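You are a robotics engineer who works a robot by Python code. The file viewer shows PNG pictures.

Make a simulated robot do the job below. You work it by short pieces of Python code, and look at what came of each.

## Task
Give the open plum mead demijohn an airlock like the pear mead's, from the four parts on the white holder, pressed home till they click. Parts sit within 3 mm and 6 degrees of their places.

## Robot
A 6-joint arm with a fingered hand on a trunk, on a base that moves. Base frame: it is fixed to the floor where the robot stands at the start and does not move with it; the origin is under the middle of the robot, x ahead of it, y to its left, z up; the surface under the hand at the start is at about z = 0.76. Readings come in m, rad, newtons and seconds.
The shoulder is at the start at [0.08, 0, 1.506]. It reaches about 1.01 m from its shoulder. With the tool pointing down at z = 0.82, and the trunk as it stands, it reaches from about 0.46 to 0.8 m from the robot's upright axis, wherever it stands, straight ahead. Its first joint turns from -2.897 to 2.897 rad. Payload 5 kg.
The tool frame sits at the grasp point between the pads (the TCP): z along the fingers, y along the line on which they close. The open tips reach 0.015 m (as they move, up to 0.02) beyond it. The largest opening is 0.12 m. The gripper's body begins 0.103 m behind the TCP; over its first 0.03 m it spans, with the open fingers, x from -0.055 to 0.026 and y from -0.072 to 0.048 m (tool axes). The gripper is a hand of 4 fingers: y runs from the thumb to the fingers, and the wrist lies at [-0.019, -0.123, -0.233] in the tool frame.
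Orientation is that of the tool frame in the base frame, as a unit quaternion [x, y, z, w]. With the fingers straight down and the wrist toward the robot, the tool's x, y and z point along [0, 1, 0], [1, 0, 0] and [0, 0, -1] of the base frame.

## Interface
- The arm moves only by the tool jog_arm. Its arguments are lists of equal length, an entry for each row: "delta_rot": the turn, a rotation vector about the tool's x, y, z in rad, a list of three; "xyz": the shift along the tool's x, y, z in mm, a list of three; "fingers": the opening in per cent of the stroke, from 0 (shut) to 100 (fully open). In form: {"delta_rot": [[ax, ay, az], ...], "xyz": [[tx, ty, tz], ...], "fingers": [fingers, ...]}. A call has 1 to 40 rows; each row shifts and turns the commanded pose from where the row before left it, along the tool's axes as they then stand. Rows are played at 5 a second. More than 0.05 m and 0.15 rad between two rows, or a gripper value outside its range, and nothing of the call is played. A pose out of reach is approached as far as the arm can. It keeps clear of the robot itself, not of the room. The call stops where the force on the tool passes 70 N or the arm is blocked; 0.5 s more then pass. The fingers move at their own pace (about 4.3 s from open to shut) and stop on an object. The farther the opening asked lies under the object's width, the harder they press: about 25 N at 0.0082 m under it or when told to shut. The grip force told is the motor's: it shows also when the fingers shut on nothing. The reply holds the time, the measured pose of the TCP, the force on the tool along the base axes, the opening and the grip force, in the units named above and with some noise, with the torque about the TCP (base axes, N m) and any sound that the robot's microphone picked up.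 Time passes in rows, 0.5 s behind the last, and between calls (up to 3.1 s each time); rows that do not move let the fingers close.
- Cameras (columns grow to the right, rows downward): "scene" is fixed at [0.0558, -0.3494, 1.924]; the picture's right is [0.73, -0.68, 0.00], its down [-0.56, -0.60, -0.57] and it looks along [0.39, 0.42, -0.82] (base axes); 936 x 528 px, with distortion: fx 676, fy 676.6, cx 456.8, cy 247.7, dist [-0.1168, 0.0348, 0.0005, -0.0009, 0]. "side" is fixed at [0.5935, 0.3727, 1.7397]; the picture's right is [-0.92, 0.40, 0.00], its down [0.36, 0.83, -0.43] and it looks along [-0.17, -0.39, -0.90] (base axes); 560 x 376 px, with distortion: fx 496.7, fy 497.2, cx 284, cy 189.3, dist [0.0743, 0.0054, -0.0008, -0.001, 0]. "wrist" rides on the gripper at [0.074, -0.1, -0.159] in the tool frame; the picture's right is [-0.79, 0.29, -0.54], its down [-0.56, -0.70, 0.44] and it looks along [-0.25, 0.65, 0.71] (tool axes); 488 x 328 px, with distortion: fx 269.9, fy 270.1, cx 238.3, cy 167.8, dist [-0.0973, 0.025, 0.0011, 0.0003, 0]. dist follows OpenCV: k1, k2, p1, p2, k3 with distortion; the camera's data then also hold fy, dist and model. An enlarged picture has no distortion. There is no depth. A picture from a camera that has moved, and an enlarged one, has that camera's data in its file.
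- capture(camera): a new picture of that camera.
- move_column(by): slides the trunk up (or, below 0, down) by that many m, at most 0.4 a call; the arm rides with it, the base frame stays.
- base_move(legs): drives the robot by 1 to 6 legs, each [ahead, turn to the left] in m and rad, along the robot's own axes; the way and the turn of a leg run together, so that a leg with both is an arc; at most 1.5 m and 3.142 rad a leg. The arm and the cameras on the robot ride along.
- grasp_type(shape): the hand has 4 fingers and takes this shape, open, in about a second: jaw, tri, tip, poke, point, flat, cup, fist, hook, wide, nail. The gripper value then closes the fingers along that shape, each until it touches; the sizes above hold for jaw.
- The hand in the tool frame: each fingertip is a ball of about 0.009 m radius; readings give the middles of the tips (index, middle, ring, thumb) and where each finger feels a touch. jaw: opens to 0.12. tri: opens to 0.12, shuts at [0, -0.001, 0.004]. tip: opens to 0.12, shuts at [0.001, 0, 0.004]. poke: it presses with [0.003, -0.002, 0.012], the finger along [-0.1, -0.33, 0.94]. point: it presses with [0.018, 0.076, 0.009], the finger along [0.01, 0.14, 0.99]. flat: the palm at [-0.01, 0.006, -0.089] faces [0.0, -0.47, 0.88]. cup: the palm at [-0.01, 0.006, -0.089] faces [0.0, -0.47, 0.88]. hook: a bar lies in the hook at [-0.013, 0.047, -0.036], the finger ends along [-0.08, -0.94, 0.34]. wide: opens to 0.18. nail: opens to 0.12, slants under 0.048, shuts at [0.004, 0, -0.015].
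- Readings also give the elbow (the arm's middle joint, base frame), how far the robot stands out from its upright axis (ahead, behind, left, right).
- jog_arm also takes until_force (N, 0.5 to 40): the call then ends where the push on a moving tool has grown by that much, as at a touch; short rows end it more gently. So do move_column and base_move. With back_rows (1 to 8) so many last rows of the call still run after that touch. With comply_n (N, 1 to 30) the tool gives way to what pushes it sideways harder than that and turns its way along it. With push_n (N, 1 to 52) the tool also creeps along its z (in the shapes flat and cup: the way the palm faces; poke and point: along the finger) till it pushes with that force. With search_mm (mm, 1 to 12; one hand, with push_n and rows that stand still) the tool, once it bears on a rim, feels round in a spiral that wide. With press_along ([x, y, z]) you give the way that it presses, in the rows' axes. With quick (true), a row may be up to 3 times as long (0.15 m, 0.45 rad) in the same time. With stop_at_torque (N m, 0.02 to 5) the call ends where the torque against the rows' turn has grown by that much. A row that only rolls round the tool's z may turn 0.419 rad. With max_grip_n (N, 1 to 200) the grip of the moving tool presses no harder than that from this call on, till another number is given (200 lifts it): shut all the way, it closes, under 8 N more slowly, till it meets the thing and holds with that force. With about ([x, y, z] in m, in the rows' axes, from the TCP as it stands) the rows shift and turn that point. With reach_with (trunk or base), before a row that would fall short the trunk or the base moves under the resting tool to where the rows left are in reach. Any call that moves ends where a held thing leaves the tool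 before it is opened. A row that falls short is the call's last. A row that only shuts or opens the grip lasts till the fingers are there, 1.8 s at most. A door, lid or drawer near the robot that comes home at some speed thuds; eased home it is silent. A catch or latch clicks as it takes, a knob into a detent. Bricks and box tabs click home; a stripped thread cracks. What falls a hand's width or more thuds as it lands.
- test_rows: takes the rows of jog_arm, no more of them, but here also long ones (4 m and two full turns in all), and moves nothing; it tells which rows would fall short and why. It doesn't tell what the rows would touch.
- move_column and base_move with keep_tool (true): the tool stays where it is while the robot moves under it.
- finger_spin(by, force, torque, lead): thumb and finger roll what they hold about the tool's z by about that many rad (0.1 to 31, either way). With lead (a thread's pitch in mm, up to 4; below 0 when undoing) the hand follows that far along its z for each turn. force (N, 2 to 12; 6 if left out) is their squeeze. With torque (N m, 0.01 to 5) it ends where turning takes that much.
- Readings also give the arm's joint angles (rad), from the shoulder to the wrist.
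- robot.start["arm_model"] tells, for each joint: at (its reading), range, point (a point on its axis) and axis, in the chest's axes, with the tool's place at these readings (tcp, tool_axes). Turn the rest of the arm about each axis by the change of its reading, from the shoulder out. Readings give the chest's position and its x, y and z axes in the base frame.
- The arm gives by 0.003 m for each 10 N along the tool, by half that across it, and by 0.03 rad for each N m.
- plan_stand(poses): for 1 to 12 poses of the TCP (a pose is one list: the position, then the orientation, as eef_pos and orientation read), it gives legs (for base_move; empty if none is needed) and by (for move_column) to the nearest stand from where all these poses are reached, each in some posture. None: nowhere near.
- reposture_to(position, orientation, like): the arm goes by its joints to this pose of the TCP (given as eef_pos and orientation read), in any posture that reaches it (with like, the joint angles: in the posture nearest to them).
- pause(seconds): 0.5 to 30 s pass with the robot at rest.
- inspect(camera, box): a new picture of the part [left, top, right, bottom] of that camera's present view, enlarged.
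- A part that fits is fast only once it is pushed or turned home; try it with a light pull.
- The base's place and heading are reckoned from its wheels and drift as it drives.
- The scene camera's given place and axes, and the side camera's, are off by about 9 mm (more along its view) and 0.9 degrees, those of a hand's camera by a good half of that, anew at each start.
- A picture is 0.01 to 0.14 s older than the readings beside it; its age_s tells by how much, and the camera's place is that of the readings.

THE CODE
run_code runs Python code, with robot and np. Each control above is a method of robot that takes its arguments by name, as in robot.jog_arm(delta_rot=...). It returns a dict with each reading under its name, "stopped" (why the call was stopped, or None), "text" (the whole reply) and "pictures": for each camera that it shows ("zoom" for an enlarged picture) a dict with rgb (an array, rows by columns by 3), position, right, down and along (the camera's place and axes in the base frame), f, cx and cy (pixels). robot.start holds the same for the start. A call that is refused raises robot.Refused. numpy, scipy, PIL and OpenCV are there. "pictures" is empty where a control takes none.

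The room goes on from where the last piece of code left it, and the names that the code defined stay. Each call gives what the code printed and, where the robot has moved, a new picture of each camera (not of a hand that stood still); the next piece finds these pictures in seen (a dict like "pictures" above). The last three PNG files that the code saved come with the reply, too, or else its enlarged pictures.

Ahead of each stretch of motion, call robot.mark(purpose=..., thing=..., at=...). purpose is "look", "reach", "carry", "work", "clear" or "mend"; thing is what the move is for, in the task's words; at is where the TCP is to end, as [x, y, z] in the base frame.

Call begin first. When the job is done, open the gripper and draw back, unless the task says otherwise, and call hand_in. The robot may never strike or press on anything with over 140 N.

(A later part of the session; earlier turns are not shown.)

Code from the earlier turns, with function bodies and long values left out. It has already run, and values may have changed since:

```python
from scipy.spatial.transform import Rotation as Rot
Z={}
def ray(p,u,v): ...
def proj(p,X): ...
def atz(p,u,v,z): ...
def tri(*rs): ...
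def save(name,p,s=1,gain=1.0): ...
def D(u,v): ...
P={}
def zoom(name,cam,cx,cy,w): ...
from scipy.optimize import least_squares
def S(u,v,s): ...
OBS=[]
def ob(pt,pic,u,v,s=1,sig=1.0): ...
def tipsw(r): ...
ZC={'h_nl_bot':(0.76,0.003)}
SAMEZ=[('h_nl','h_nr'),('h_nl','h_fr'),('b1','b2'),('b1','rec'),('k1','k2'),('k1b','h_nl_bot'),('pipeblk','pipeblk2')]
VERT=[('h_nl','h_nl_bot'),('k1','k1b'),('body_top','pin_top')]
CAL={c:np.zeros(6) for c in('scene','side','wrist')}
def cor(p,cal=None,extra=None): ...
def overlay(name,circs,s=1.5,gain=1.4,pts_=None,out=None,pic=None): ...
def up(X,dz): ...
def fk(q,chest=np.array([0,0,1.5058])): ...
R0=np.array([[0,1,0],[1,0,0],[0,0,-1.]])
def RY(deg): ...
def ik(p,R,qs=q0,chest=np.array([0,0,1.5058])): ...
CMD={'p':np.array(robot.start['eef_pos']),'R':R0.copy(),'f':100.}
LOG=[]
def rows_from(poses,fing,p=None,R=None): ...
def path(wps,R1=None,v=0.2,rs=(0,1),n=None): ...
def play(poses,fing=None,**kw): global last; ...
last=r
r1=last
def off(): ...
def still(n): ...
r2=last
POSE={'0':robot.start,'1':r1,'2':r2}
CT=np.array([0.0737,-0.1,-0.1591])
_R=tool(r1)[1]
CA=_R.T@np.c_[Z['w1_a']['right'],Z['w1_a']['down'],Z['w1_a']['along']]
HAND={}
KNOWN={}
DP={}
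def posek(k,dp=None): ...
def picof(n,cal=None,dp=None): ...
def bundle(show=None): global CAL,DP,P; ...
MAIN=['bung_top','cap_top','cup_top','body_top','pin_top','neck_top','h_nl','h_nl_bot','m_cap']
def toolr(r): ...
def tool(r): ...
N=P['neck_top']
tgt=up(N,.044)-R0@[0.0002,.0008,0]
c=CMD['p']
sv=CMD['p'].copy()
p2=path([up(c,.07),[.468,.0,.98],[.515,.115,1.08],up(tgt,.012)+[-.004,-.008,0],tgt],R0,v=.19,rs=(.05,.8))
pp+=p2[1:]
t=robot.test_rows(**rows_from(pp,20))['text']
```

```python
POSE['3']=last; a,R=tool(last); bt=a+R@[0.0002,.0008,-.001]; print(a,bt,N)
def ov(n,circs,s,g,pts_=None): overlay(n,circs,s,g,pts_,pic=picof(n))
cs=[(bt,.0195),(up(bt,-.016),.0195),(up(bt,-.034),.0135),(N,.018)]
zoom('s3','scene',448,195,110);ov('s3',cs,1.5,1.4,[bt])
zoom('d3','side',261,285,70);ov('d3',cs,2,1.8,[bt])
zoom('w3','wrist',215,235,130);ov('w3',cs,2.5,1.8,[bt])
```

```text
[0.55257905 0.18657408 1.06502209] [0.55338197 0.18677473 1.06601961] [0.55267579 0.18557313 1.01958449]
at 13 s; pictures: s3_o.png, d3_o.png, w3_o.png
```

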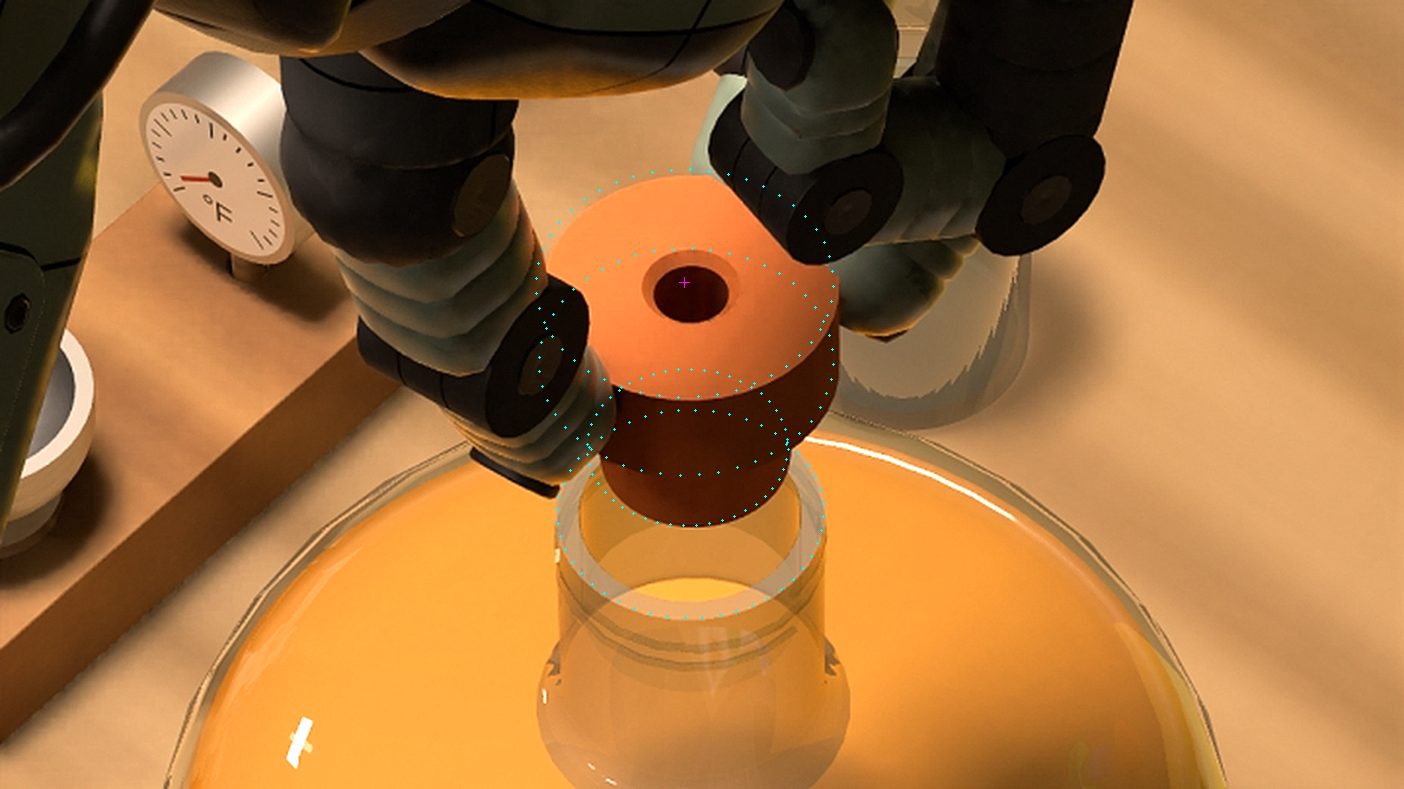

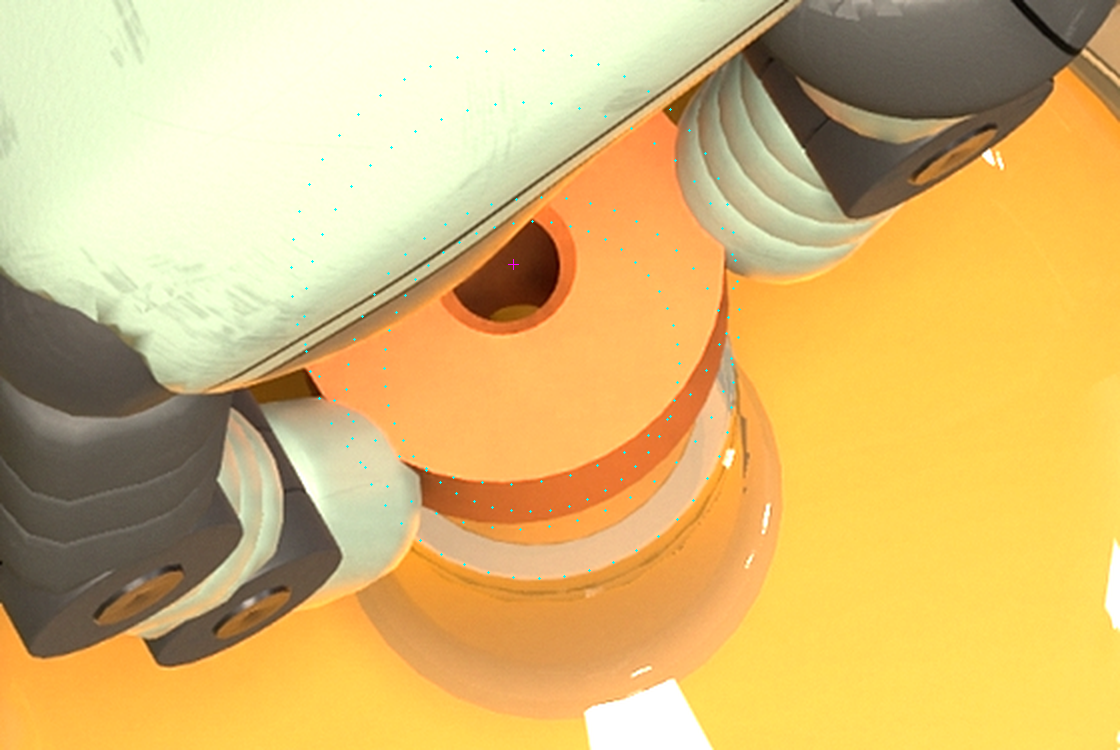

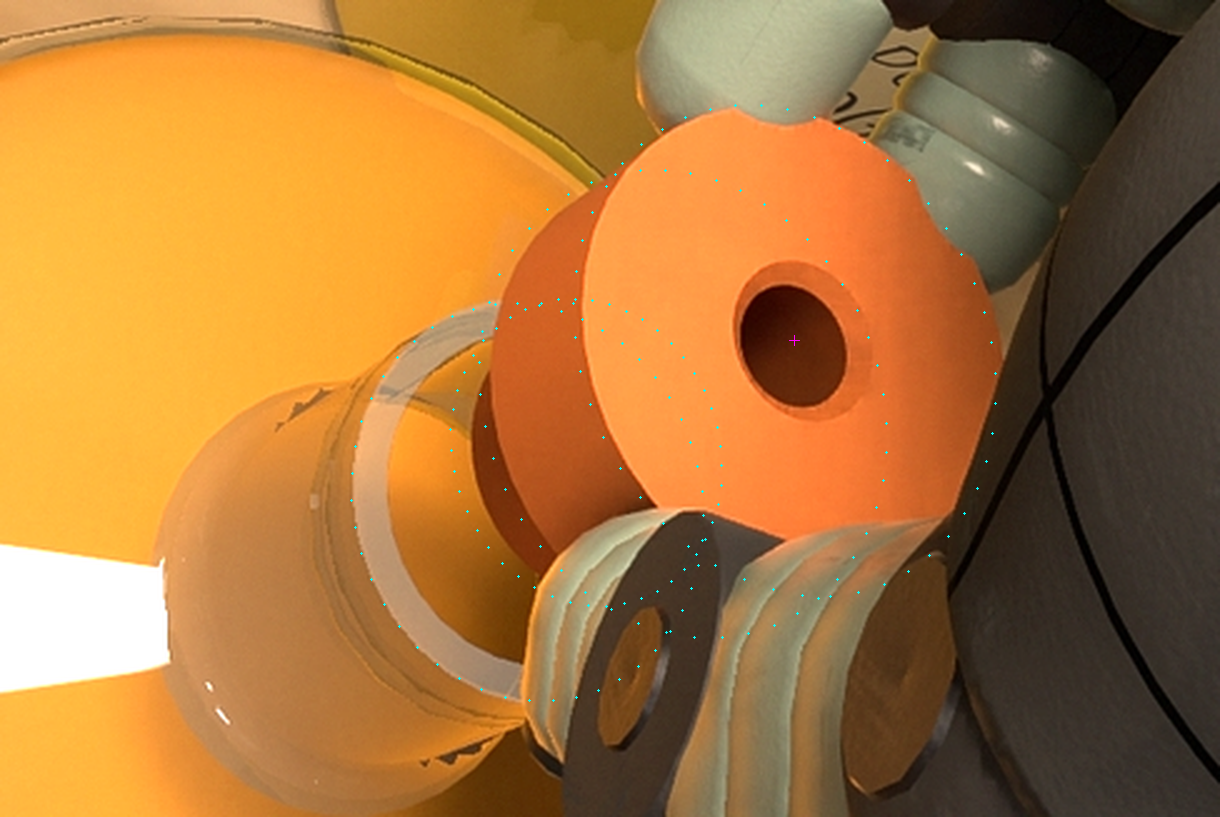

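```python
ob('bt3','s3',691,286,1.5);ob('bt3','d3',507,265,2);ob('bt3','w3',802,339,2.5)
HAND['bt3']=('3',np.array([0.0,.0008,-.001]),np.array([.001,.001,.002]))
bundle(MAIN+['bt3'])
N=P['neck_top']; d=N-P['bt3']; print(d)
tgt=CMD['p']+[d[0],d[1],d[2]+.016]
robot.mark(purpose='carry',thing='orange bung into the plum mead neck',at=tgt.round(4).tolist())
pp=path([CMD['p']+[d[0],d[1],-.008],up(tgt,-.002)],v=.02)
r=play(pp,20,until_force=6)
print(tool(r)[0])
zoom('s4','scene',448,195,110);save('s4',Z['s4'],1,1.4)
```

```text
cost 16.390659390939913
scene [11.4 -2.3 -0.8] [ 0.06  0.1  -0.02] +- [3.7 3.6 2.9] [0.17 0.18 0.11]
side [  1.   -1.  -10.8] [ 0.22 -0.1   0.1 ] +- [1.9 2.4 2.3] [0.14 0.11 0.16]
wrist [ 3.9 -2.5  4.2] [ 0.04 -0.05  0.19] +- [0.9 0.8 0.8] [0.19 0.21 0.18]
0 [ 0.2  0.1 -0.5] [ 0.12 -0.05 -0.14] +- [0.9 0.9 0.9] [0.23 0.21 0.2 ]
1 [-0.3  0.2 -0. ] [ 0.05  0.07 -0.01] +- [0.7 0.7 0.7] [0.24 0.2  0.17]
2 [-0.2 -0.2  0.4] [ 0.05 -0.06  0.07] +- [0.7 0.7 0.8] [0.26 0.2  0.18]
3 [ 0.  -0.  -0.3] [ 0.  0. -0.] +- [0.7 0.8 0.9] [0.29 0.29 0.29]
body_top [ 0.6604 -0.002   0.8641] [0.9 0.9 1.4]
bt3 [0.5538 0.1862 1.0657] [0.7 0.7 1. ]
bung_top [ 0.4526 -0.0273  0.8015] [0.7 0.8 1.1]
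cap_top [ 0.5189 -0.0213  0.7996] [0.8 0.9 1.1]
cup_top [ 0.6051 -0.0105  0.8248] [0.8 0.9 1.1]
h_nl [ 4.144e-01 -2.000e-04  7.850e-01] [0.7 0.8 1.1]
h_nl_bot [ 4.145e-01 -3.000e-04  7.617e-01] [0.8 0.9 1.3]
m_cap [0.7879 0.1252 1.1188] [1.2 1.  1.2]
neck_top [0.5525 0.1855 1.0201] [0.7 0.7 1.1]
pin_top [ 0.6604 -0.0021  0.854 ] [0.9 0.9 1. ]
  hand t0_0 [ 0.1 -0.   0.1]
  hand t0_1 [-0.1 -0.2 -0.3]
  hand t0_2 [-0.1  0.3 -0.1]
  hand t0_3 [-0.1 -0.3  0.2]
  hand t1_0 [ 0.5 -0.2  0.3]
  hand t1_1 [-0.2 -0.6 -0. ]
  hand t1_3 [0.3 0.1 0.1]
  hand bung_top [-0.1  0.2 -1. ]
  hand bt3 [-0.3  0.3 -0. ]
[-0.00124828 -0.00074963 -0.04565881]
time_s: 16.2
eef_pos: [0.5513, 0.1853, 1.0361]
orientation: [0.707, 0.707, 0.0, 0.0]
ft_force: [1.4, 0.6, 2.2]
ft_torque: [0.0, -0.05, 0.01]
width: 0.0294
finger_force: 17.9
shape: tri
fingertips: [[0.0105, 0.0237, 0.0047], [-0.0111, 0.024, 0.0047], [-0.0332, -0.0055, -0.0773], [0.0001, -0.0249, 0.0037]]
touch: [[0.0071, 0.0188, 0.0045], [-0.0089, 0.0176, 0.0056], -, [0.0003, -0.0182, 0.0039]]
joint angles: [-0.445, 0.115, 0.0, 2.066, -0.262, -1.585, 0.36]
elbow: [0.1576, 0.0334, 1.1032]
joints allow a turn about the tool's z of: [0.873, -1.745]
trunk travel left (down, up): [-0.785, 0.055]
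robot x, y, heading: [-0.0031, -0.0007, -0.001]
stands out: [0.622, 0.296, 0.338, 0.338]
chest position: [-0.0005, 0.0, 1.5057]
chest axes: [[1.0, 0.0, 0.0001], [0.0, 1.0, -0.0002], [-0.0001, 0.0002, 1.0]]
stopped in row 11: the force on the tool changed by as much as was asked; the commanded pose now lies on the row's line, as far along as the tool got
stopped: stopped in row 11: the force on the tool changed by as much as was asked; the commanded pose now lies on the row's line, as far along as the tool got | meas-cmd mm [-0.   0.5  3.9] rot deg [-0.02  0.04  0.  ]
[0.55059812 0.18513731 1.03578183]
at 16 s; pictures: scene, wrist, side, s4.png
```

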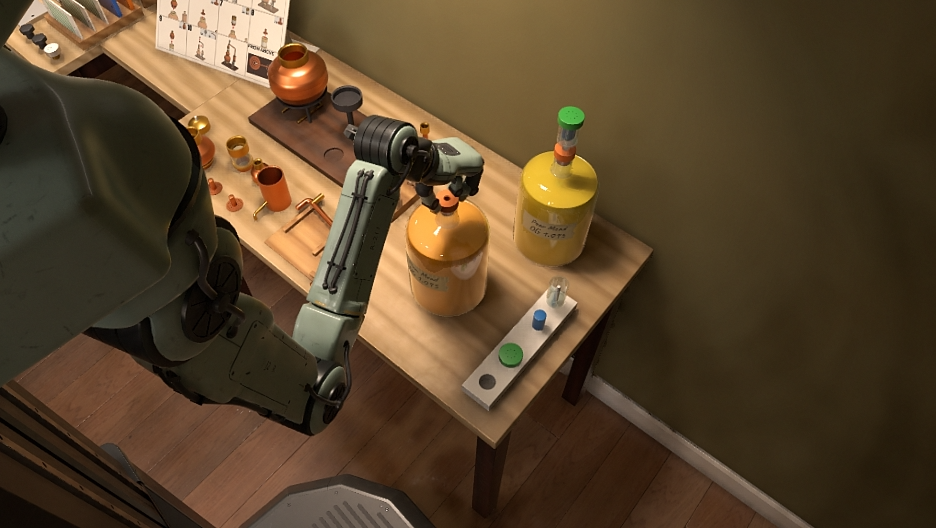

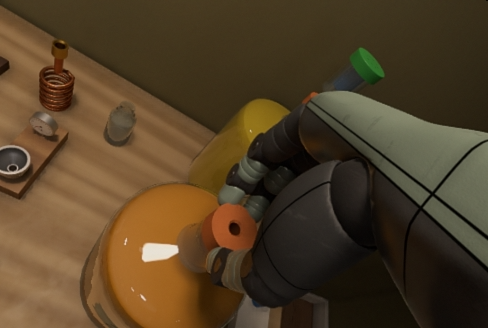

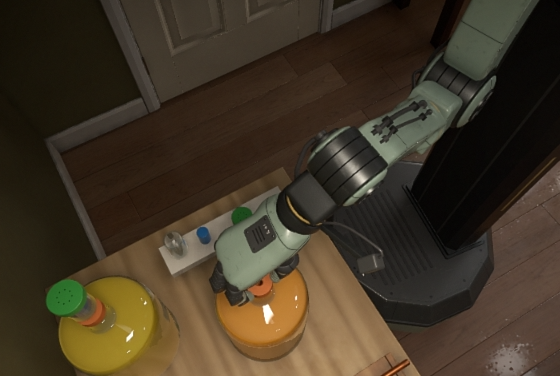

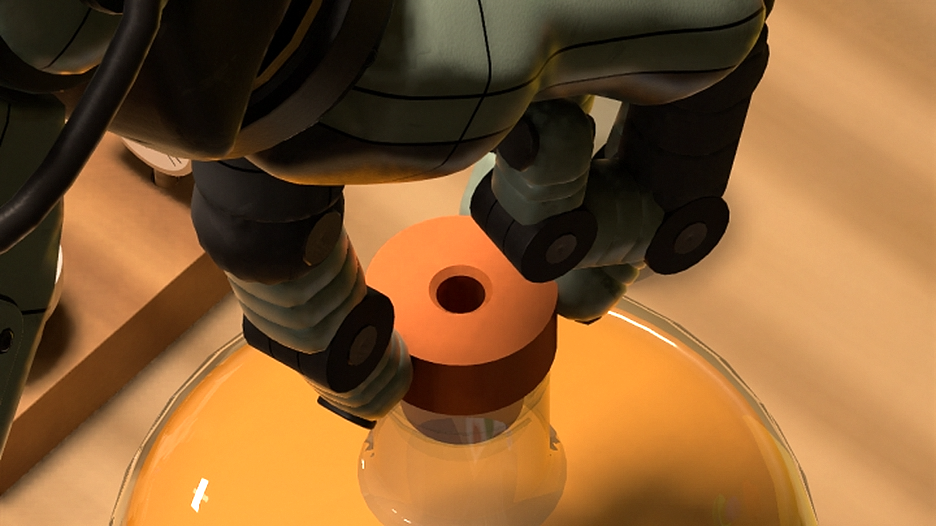

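```python
robot.mark(purpose='work',thing='press the orange bung home',at=up(CMD['p'],-.002).round(4).tolist())
r=play(still(8),20,push_n=15)
print(tool(r)[0])
zoom('s4','scene',448,195,110);ov('s4',[(up(N,.016),.0195),(N,.0195)],1.5,1.4,[up(N,.016)])
zoom('w4','wrist',215,235,130);save('w4',Z['w4'],2,1.8)
```

```text
time_s: 18.1
eef_pos: [0.5509, 0.1862, 1.0335]
orientation: [0.707, 0.707, 0.003, 0.002]
ft_force: [0.6, 2.0, 15.2]
mean force: [1.12, 1.97, 11.97]
ft_torque: [0.03, -0.02, 0.01]
width: 0.0302
finger_force: 18.5
shape: tri
fingertips: [[0.012, 0.0226, 0.0046], [-0.0121, 0.0245, 0.0041], [-0.0332, -0.0055, -0.0773], [0.0001, -0.0249, 0.0037]]
touch: [[0.0083, 0.0177, 0.0048], [-0.0089, 0.0179, 0.0036], -, [0.0013, -0.0182, 0.0029]]
joint angles: [-0.445, 0.11, 0.0, 2.059, -0.262, -1.566, 0.365]
elbow: [0.1545, 0.0352, 1.1062]
joints allow a turn about the tool's z of: [1.047, -1.745]
trunk travel left (down, up): [-0.785, 0.055]
robot x, y, heading: [-0.0031, -0.0007, -0.001]
stands out: [0.622, 0.296, 0.338, 0.338]
chest position: [-0.0012, -0.0001, 1.5069]
chest axes: [[1.0, 0.0, 0.0011], [0.0, 1.0, 0.0003], [-0.0011, -0.0003, 1.0]]
heard: snap
stopped: None | meas-cmd mm [ 0.9  0.9 -1.6] rot deg [ 0.12 -0.39  0.01]
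[0.55149308 0.18601249 1.03417433]
at 18 s; pictures: scene, wrist, side, s4_o.png, w4.png
```

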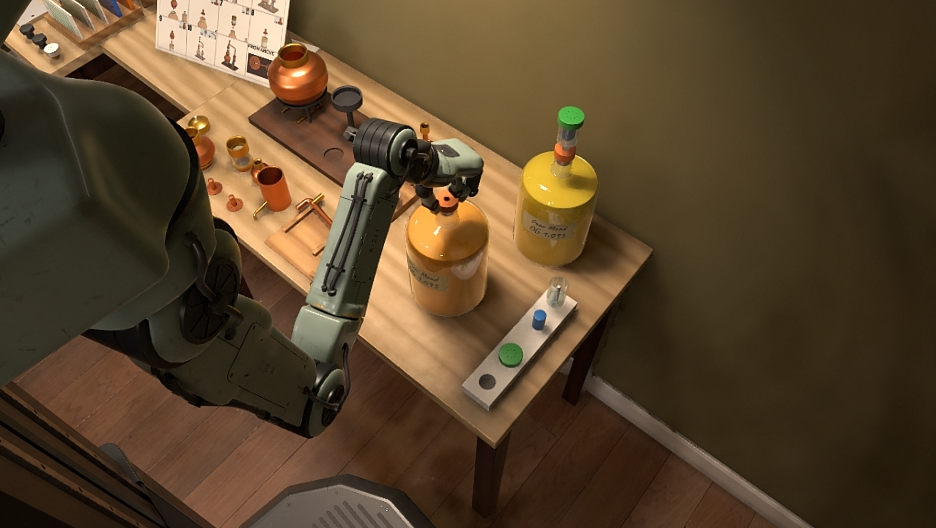

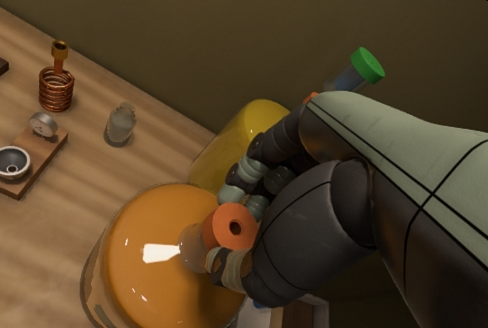

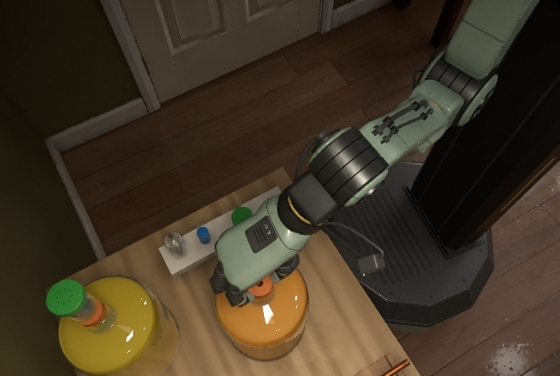

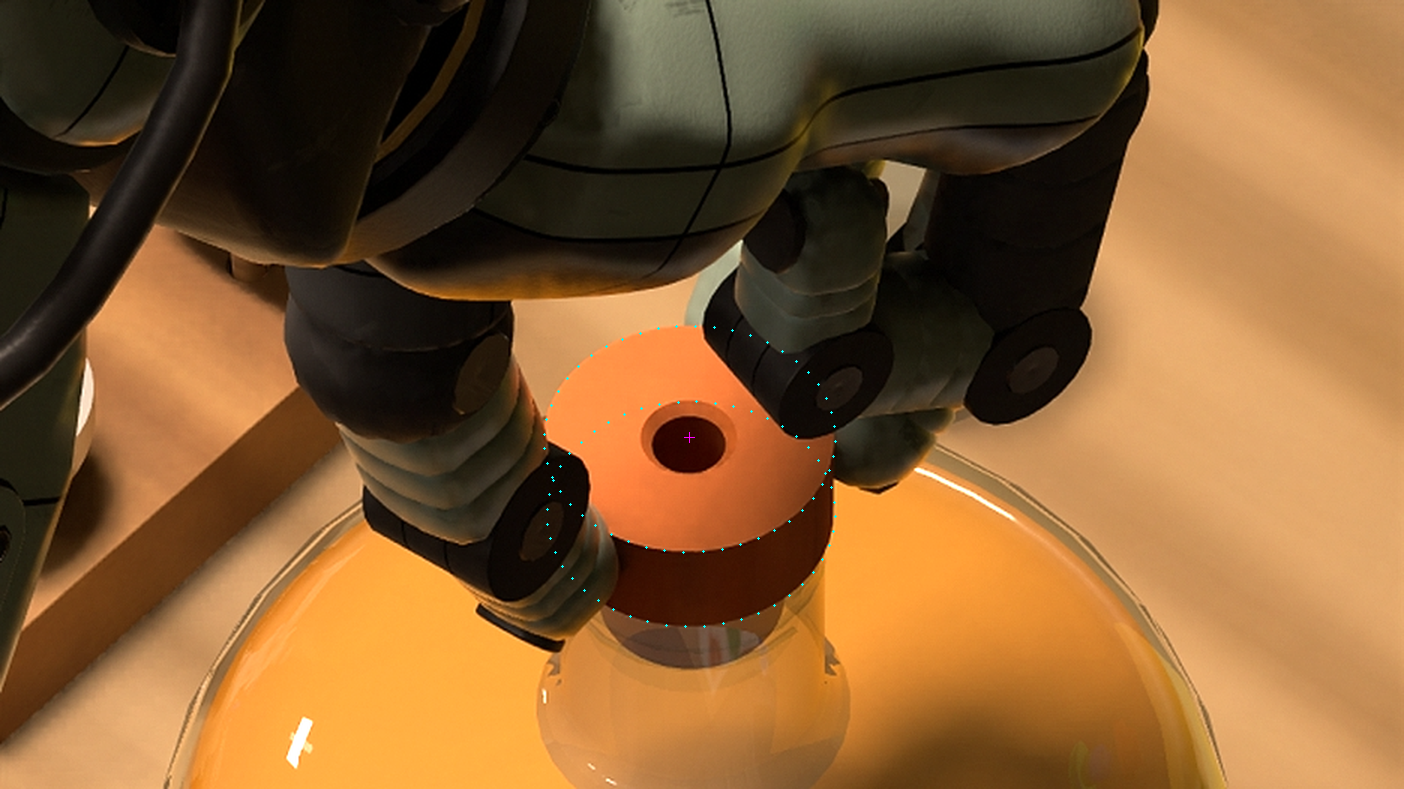

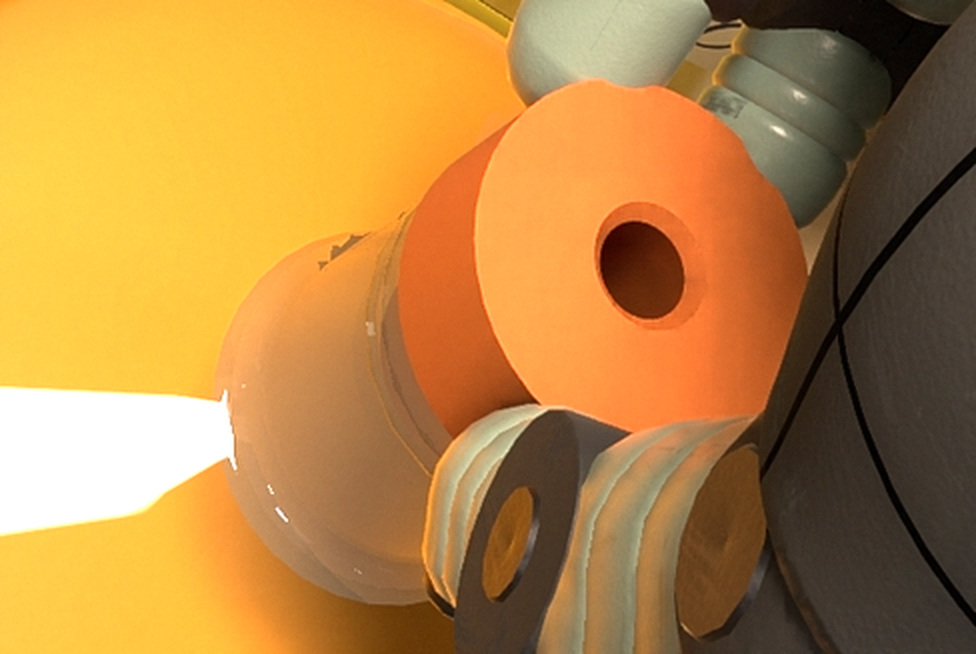

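```python
robot.mark(purpose='work',thing='light pull on the orange bung',at=up(CMD['p'],.002).round(4).tolist())
c=CMD['p'].copy()
r=play([(up(c,z),R0) for z in(.002,.004,.006,.0075,.0075,.0075)],20,until_force=20)
print(tool(r)[0])
```

```text
time_s: 19.5
eef_pos: [0.5509, 0.1863, 1.0349]
orientation: [0.707, 0.707, 0.0, 0.002]
ft_force: [2.8, 1.7, 4.1]
mean force: [2.03, 1.89, 3.63]
ft_torque: [0.0, -0.05, 0.01]
width: 0.0302
finger_force: 19.0
shape: tri
fingertips: [[0.012, 0.0226, 0.0046], [-0.0122, 0.0244, 0.0049], [-0.0332, -0.0055, -0.0773], [0.0001, -0.0249, 0.0037]]
touch: [[0.0078, 0.0182, 0.0048], [-0.0096, 0.0179, 0.0038], -, [0.001, -0.0192, 0.0022]]
joint angles: [-0.447, 0.112, 0.0, 2.063, -0.265, -1.576, 0.361]
elbow: [0.1554, 0.0373, 1.1039]
joints allow a turn about the tool's z of: [0.873, -1.745]
trunk travel left (down, up): [-0.785, 0.055]
robot x, y, heading: [-0.0031, -0.0007, -0.001]
stands out: [0.622, 0.296, 0.338, 0.338]
chest position: [-0.0002, -0.0001, 1.5054]
chest axes: [[1.0, 0.0, -0.0001], [0.0, 1.0, -0.0002], [0.0001, 0.0002, 1.0]]
stopped: None | meas-cmd mm [-0.6 -0.4 -7.7] rot deg [-0.15 -0.15  0.05]
[0.5509394  0.18559998 1.03397985]
at 20 s; pictures: scene, wrist, side
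```

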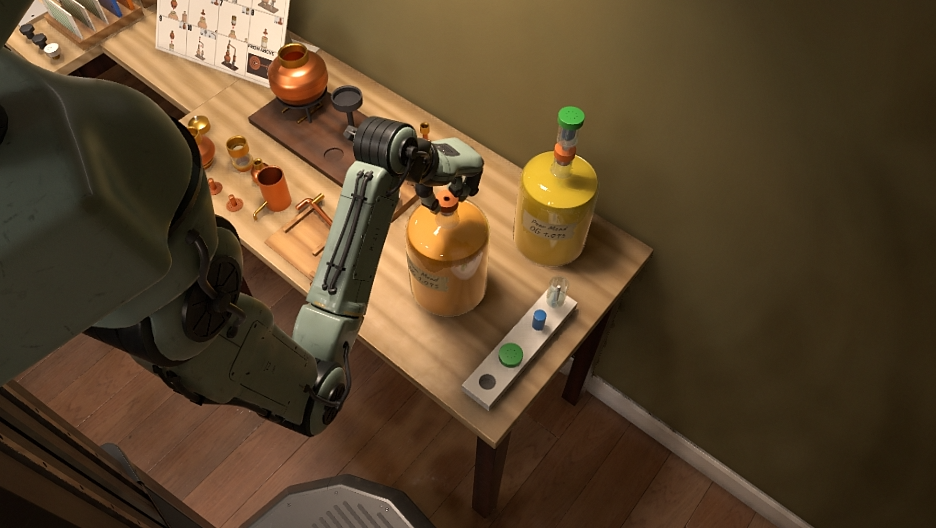

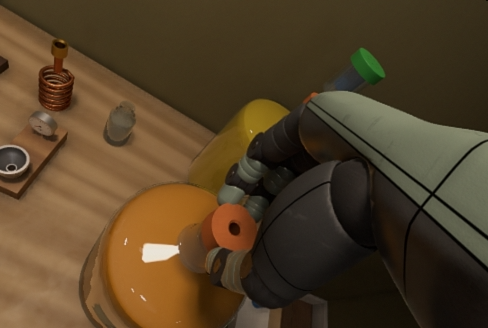

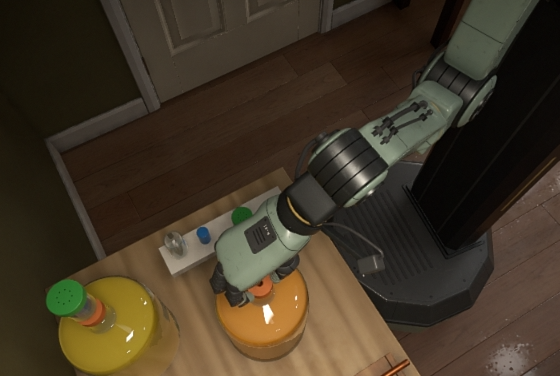

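```python
CMD['p']=up(tool(last)[0],-.002); c=CMD['p'].copy()
r=play([(up(c,z),R0) for z in(.002,.004,.005,.005,.005)],20,until_force=9)
print(tool(r)[0])
zoom('s4','scene',448,195,110);ov('s4',[(up(N,.016),.0195),(N,.0195)],1,1.4,[up(N,.016)])
```

```text
time_s: 21.0
eef_pos: [0.5505, 0.186, 1.0353]
orientation: [0.707, 0.707, -0.001, 0.001]
ft_force: [1.3, 1.6, -1.7]
mean force: [4.37, 3.62, -6.12]
ft_torque: [0.03, -0.01, 0.04]
width: 0.0298
finger_force: 17.6
shape: tri
fingertips: [[0.012, 0.0226, 0.0046], [-0.0115, 0.024, 0.0056], [-0.0332, -0.0055, -0.0773], [0.0017, -0.0257, 0.0033]]
touch: [[0.0083, 0.0185, 0.0055], [-0.0088, 0.0181, 0.0051], -, [0.0013, -0.018, 0.0033]]
joint angles: [-0.447, 0.113, 0.0, 2.066, -0.265, -1.581, 0.358]
elbow: [0.1554, 0.0373, 1.1039]
joints allow a turn about the tool's z of: [0.873, -1.745]
trunk travel left (down, up): [-0.785, 0.055]
robot x, y, heading: [-0.0031, -0.0007, -0.001]
stands out: [0.622, 0.296, 0.338, 0.338]
chest position: [0.0012, -0.0004, 1.5047]
chest axes: [[1.0, -0.0001, -0.0006], [0.0001, 1.0, -0.0004], [0.0006, 0.0004, 1.0]]
stopped in row 5: the force on the tool changed by as much as was asked; the commanded pose now lies on the row's line, as far along as the tool got
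stopped: stopped in row 5: the force on the tool changed by as much as was asked; the commanded pose now lies on the row's line, as far along as the tool got | meas-cmd mm [ 0.4 -0.6 -2.8] rot deg [-0.2  -0.02  0.08]
[0.55135406 0.18496885 1.03416752]
at 21 s; pictures: scene, wrist, side, s4_o.png
```

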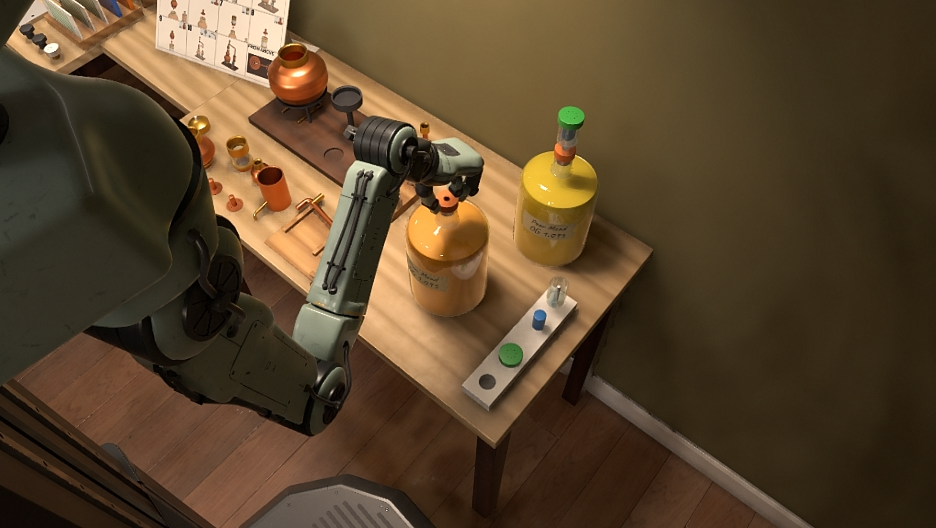

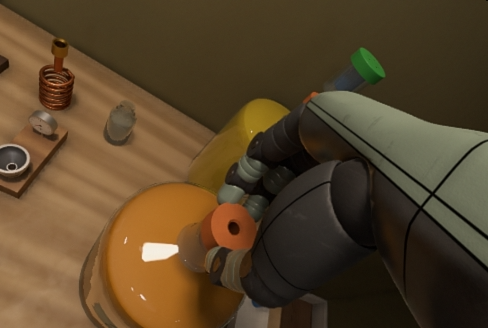

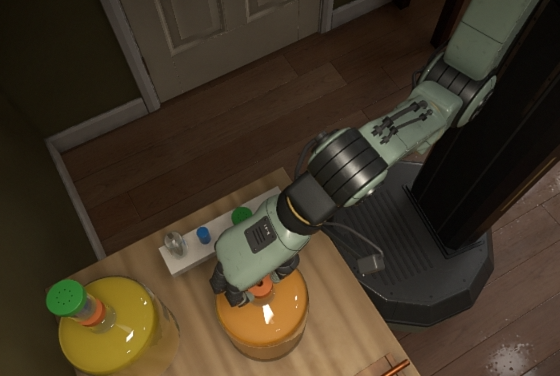

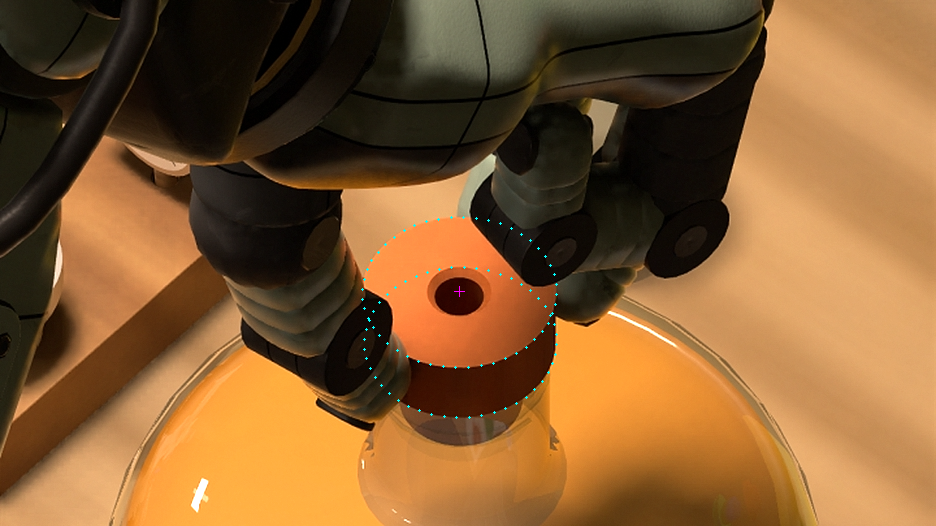

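```python
robot.mark(purpose='clear',thing='orange bung',at=up(CMD['p'],.035).round(4).tolist())
r=play(still(1),45)
CMD['p']=tool(r)[0]; c=CMD['p'].copy()
Bd=P['body_top']; tgt=up(Bd,-.019)-R0@[0,.0008,0]
robot.mark(purpose='reach',thing='clear airlock body on the white holder',at=tgt.round(4).tolist())
pp=path([up(c,.028),c+[.02,-.035,.042],[.635,.035,1.03],up(tgt,.09),tgt],v=.18)
pp=pp[:-1]+[(up(tgt,.002),R0),(tgt,R0)]
print(np.array([a for a,_ in pp]).round(3))
t=robot.test_rows(**rows_from(pp,45))['text'];print(t)
if t.startswith('every'): r=play(pp,45)
POSE['5']=last
cs=[(Bd,.0188),(Bd,.016)]
zoom('w5','wrist',225,225,190);ov('w5',cs,2.5,2,[P['pin_top']]+list(tipsw(last)))
zoom('s5','scene',552,292,110);ov('s5',cs,1,1.4,tipsw(last))
zoom('d5','side',261,285,70);ov('d5',[(up(N,.016),.0195)],2,1.4,[up(N,.016)])
```

```text
time_s: 22.7
eef_pos: [0.5505, 0.1841, 1.0362]
orientation: [0.707, 0.707, 0.0, 0.002]
ft_force: [0.0, -0.5, 0.1]
mean force: [0.95, 0.49, -0.59]
ft_torque: [-0.03, -0.02, -0.02]
width: 0.055
finger_force: 0.1
shape: tri
fingertips: [[0.0116, 0.0363, 0.0048], [-0.0115, 0.0361, 0.004], [-0.0332, -0.0094, -0.0661], [-0.0002, -0.037, 0.0028]]
joint angles: [-0.447, 0.113, 0.0, 2.068, -0.265, -1.583, 0.358]
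elbow: [0.155, 0.0364, 1.1066]
joints allow a turn about the tool's z of: [0.873, -1.745]
trunk travel left (down, up): [-0.785, 0.055]
robot x, y, heading: [-0.0031, -0.0007, -0.001]
stands out: [0.63, 0.296, 0.338, 0.338]
chest position: [-0.0004, 0.0006, 1.5058]
chest axes: [[1.0, 0.0, 0.0], [0.0, 1.0, 0.0], [0.0, 0.0, 1.0]]
stopped: None | meas-cmd mm [-1.2  0.4  1.8] rot deg [-0.18 -0.12  0.07]
[[ 0.55   0.185  1.042]
 [ 0.55   0.185  1.059]
 [ 0.56   0.168  1.075]
 [ 0.577  0.139  1.077]
 [ 0.593  0.109  1.071]
 [ 0.609  0.08   1.06 ]
 [ 0.624  0.053  1.045]
 [ 0.638  0.03   1.024]
 [ 0.649  0.014  0.996]
 [ 0.657  0.002  0.965]
 [ 0.66  -0.002  0.931]
 [ 0.66  -0.002  0.897]
 [ 0.66  -0.002  0.868]
 [ 0.66  -0.002  0.851]
 [ 0.66  -0.002  0.847]
 [ 0.66  -0.002  0.845]]
every row is in reach
fingertips at the last pose, as now bent (base frame): [[0.696, 0.008, 0.841], [0.696, -0.014, 0.842], [0.651, -0.036, 0.912], [0.623, -0.003, 0.843]]
time_s: 26.3
eef_pos: [0.6592, -0.0021, 0.8457]
orientation: [0.707, 0.707, 0.0, 0.002]
ft_force: [1.2, 0.5, 0.2]
ft_torque: [-0.03, 0.01, 0.01]
width: 0.055
finger_force: 0.0
shape: tri
fingertips: [[0.0116, 0.0363, 0.0048], [-0.0115, 0.0361, 0.004], [-0.0332, -0.0094, -0.0661], [-0.0002, -0.037, 0.0028]]
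joint angles: [0.047, 0.195, 0.0, 1.388, 0.033, -0.937, -0.061]
elbow: [0.1974, -0.0046, 1.1131]
joints allow a turn about the tool's z of: [1.92, -1.571]
trunk travel left (down, up): [-0.785, 0.055]
robot x, y, heading: [-0.0031, -0.0007, -0.001]
stands out: [0.74, 0.296, 0.338, 0.338]
chest position: [-0.0002, 0.0006, 1.5058]
chest axes: [[1.0, 0.0, -0.0001], [0.0, 1.0, 0.0], [0.0001, 0.0, 1.0]]
stopped: None | meas-cmd mm [-0.1 -0.2  1.2] rot deg [-0.18 -0.11  0.06]
at 26 s; pictures: scene, wrist, side, w5_o.png, s5_o.png, d5_o.png
```

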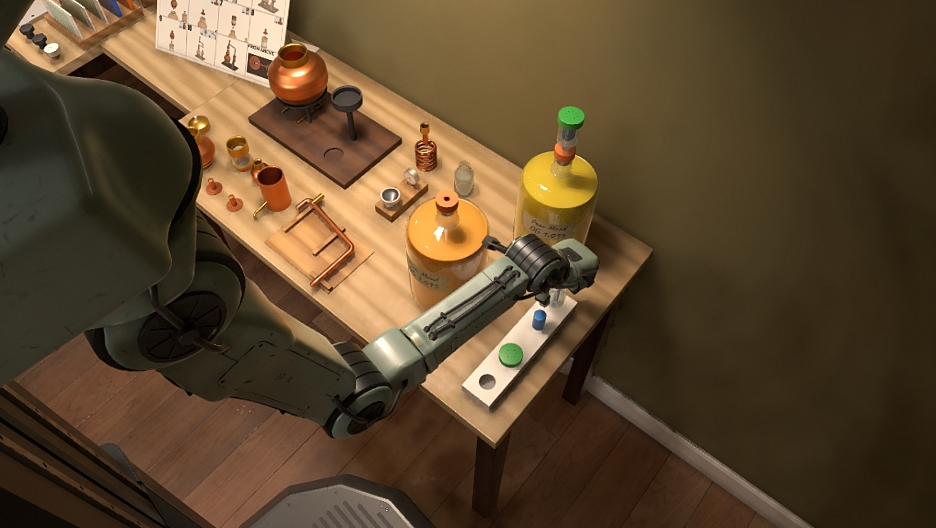

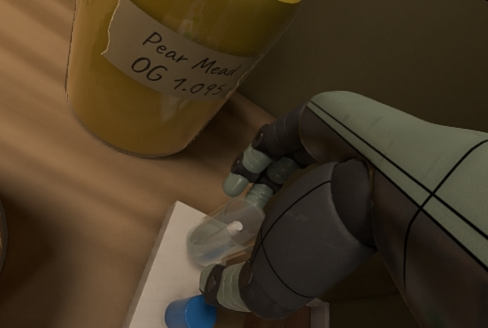

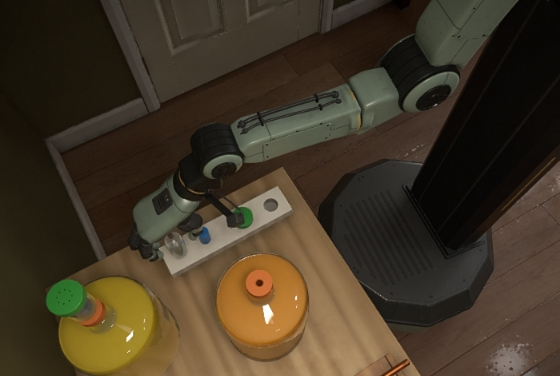

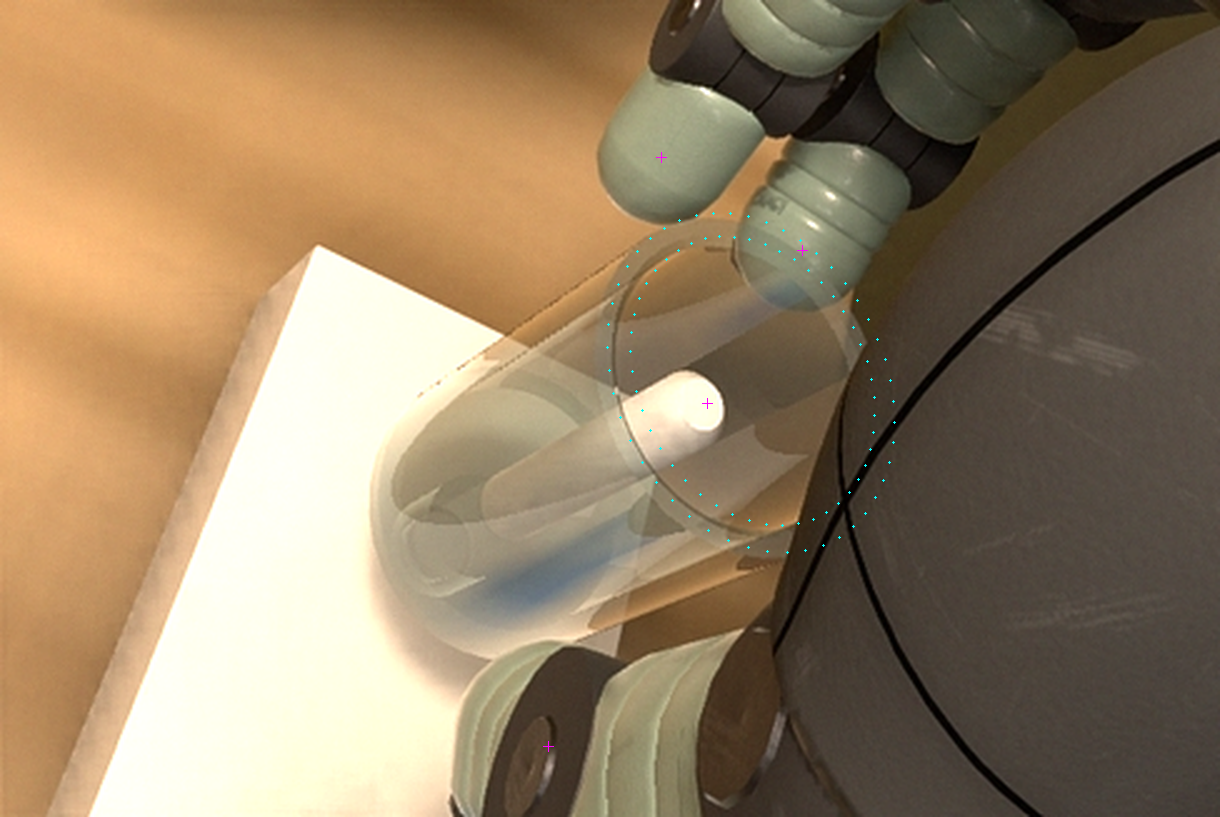

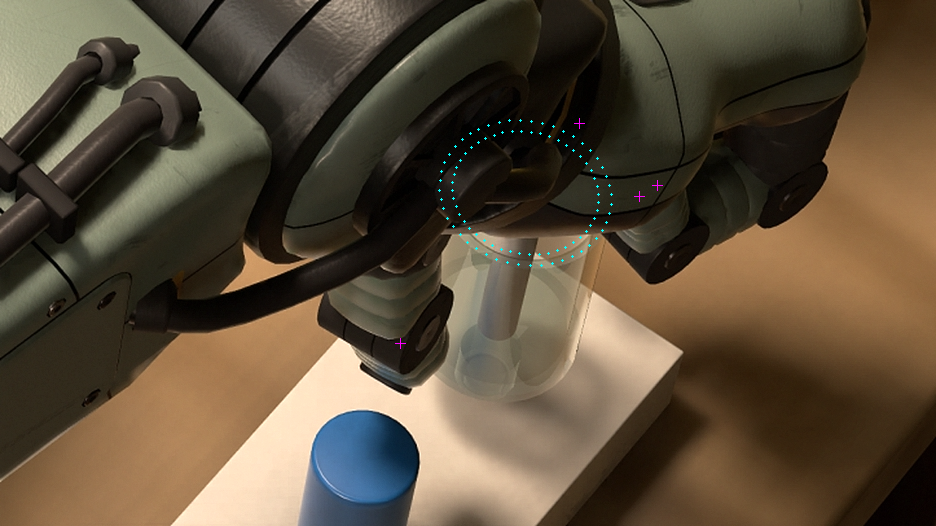

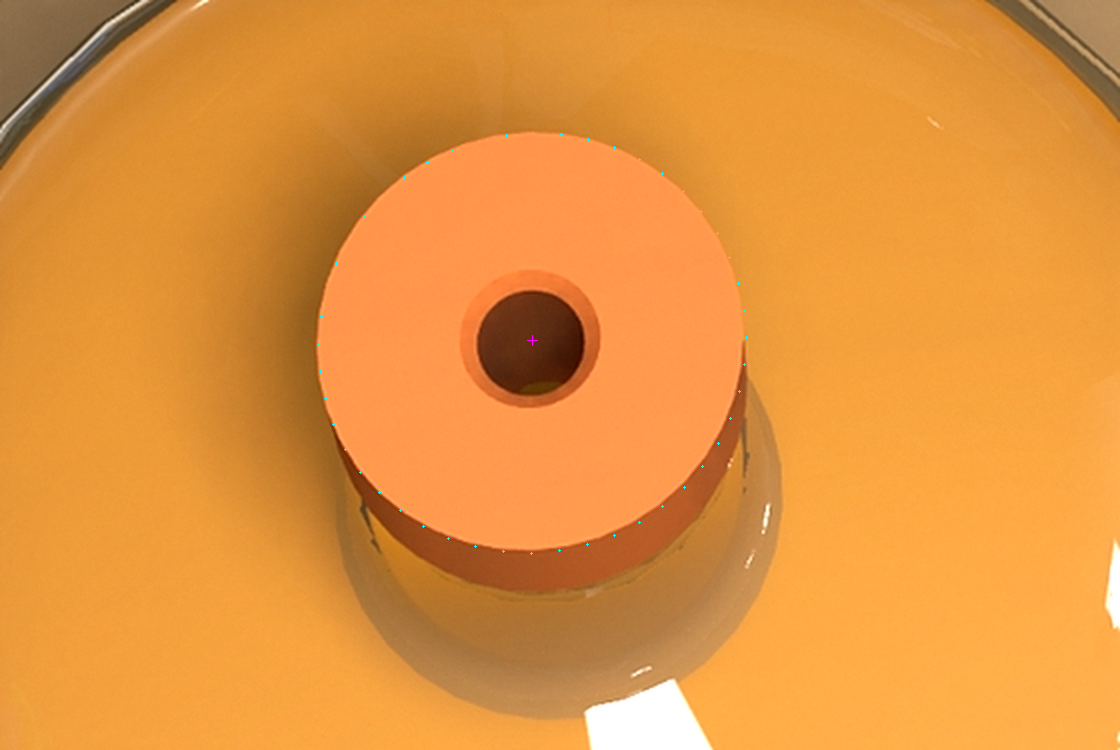

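```python
r=play(still(2),18,max_grip_n=20)
POSE['6']=last
zoom('w6','wrist',225,225,190);ov('w6',cs,2.5,2,[P['pin_top']]+list(tipsw(last)))
zoom('d6','side',178,243,70);ov('d6',cs,2,1.6,[P['pin_top']])
```

```text
time_s: 27.8
eef_pos: [0.6591, -0.0021, 0.8458]
orientation: [0.707, 0.707, 0.0, 0.002]
ft_force: [-0.1, -0.6, 0.6]
mean force: [0.21, 0.1, 0.32]
ft_torque: [-0.02, 0.0, -0.03]
width: 0.0306
finger_force: 19.2
shape: tri
fingertips: [[0.0115, 0.0236, 0.0052], [-0.0122, 0.024, 0.0049], [-0.0334, -0.008, -0.0731], [0.0011, -0.0242, 0.0036]]
touch: [[0.0088, 0.0179, 0.0041], [-0.0081, 0.0189, 0.0039], -, [-0.0004, -0.0177, 0.0032]]
joint angles: [0.047, 0.195, 0.0, 1.389, 0.033, -0.937, -0.061]
elbow: [0.1974, -0.0046, 1.1131]
joints allow a turn about the tool's z of: [1.92, -1.571]
trunk travel left (down, up): [-0.785, 0.055]
robot x, y, heading: [-0.0031, -0.0007, -0.001]
stands out: [0.731, 0.296, 0.338, 0.338]
chest position: [-0.0003, 0.0006, 1.5058]
chest axes: [[1.0, 0.0, 0.0], [0.0, 1.0, 0.0], [0.0, 0.0, 1.0]]
stopped: None | meas-cmd mm [ 0.  -0.2  1.6] rot deg [-0.18 -0.14  0.06]
at 28 s; pictures: scene, wrist, side, w6_o.png, d6_o.png
```

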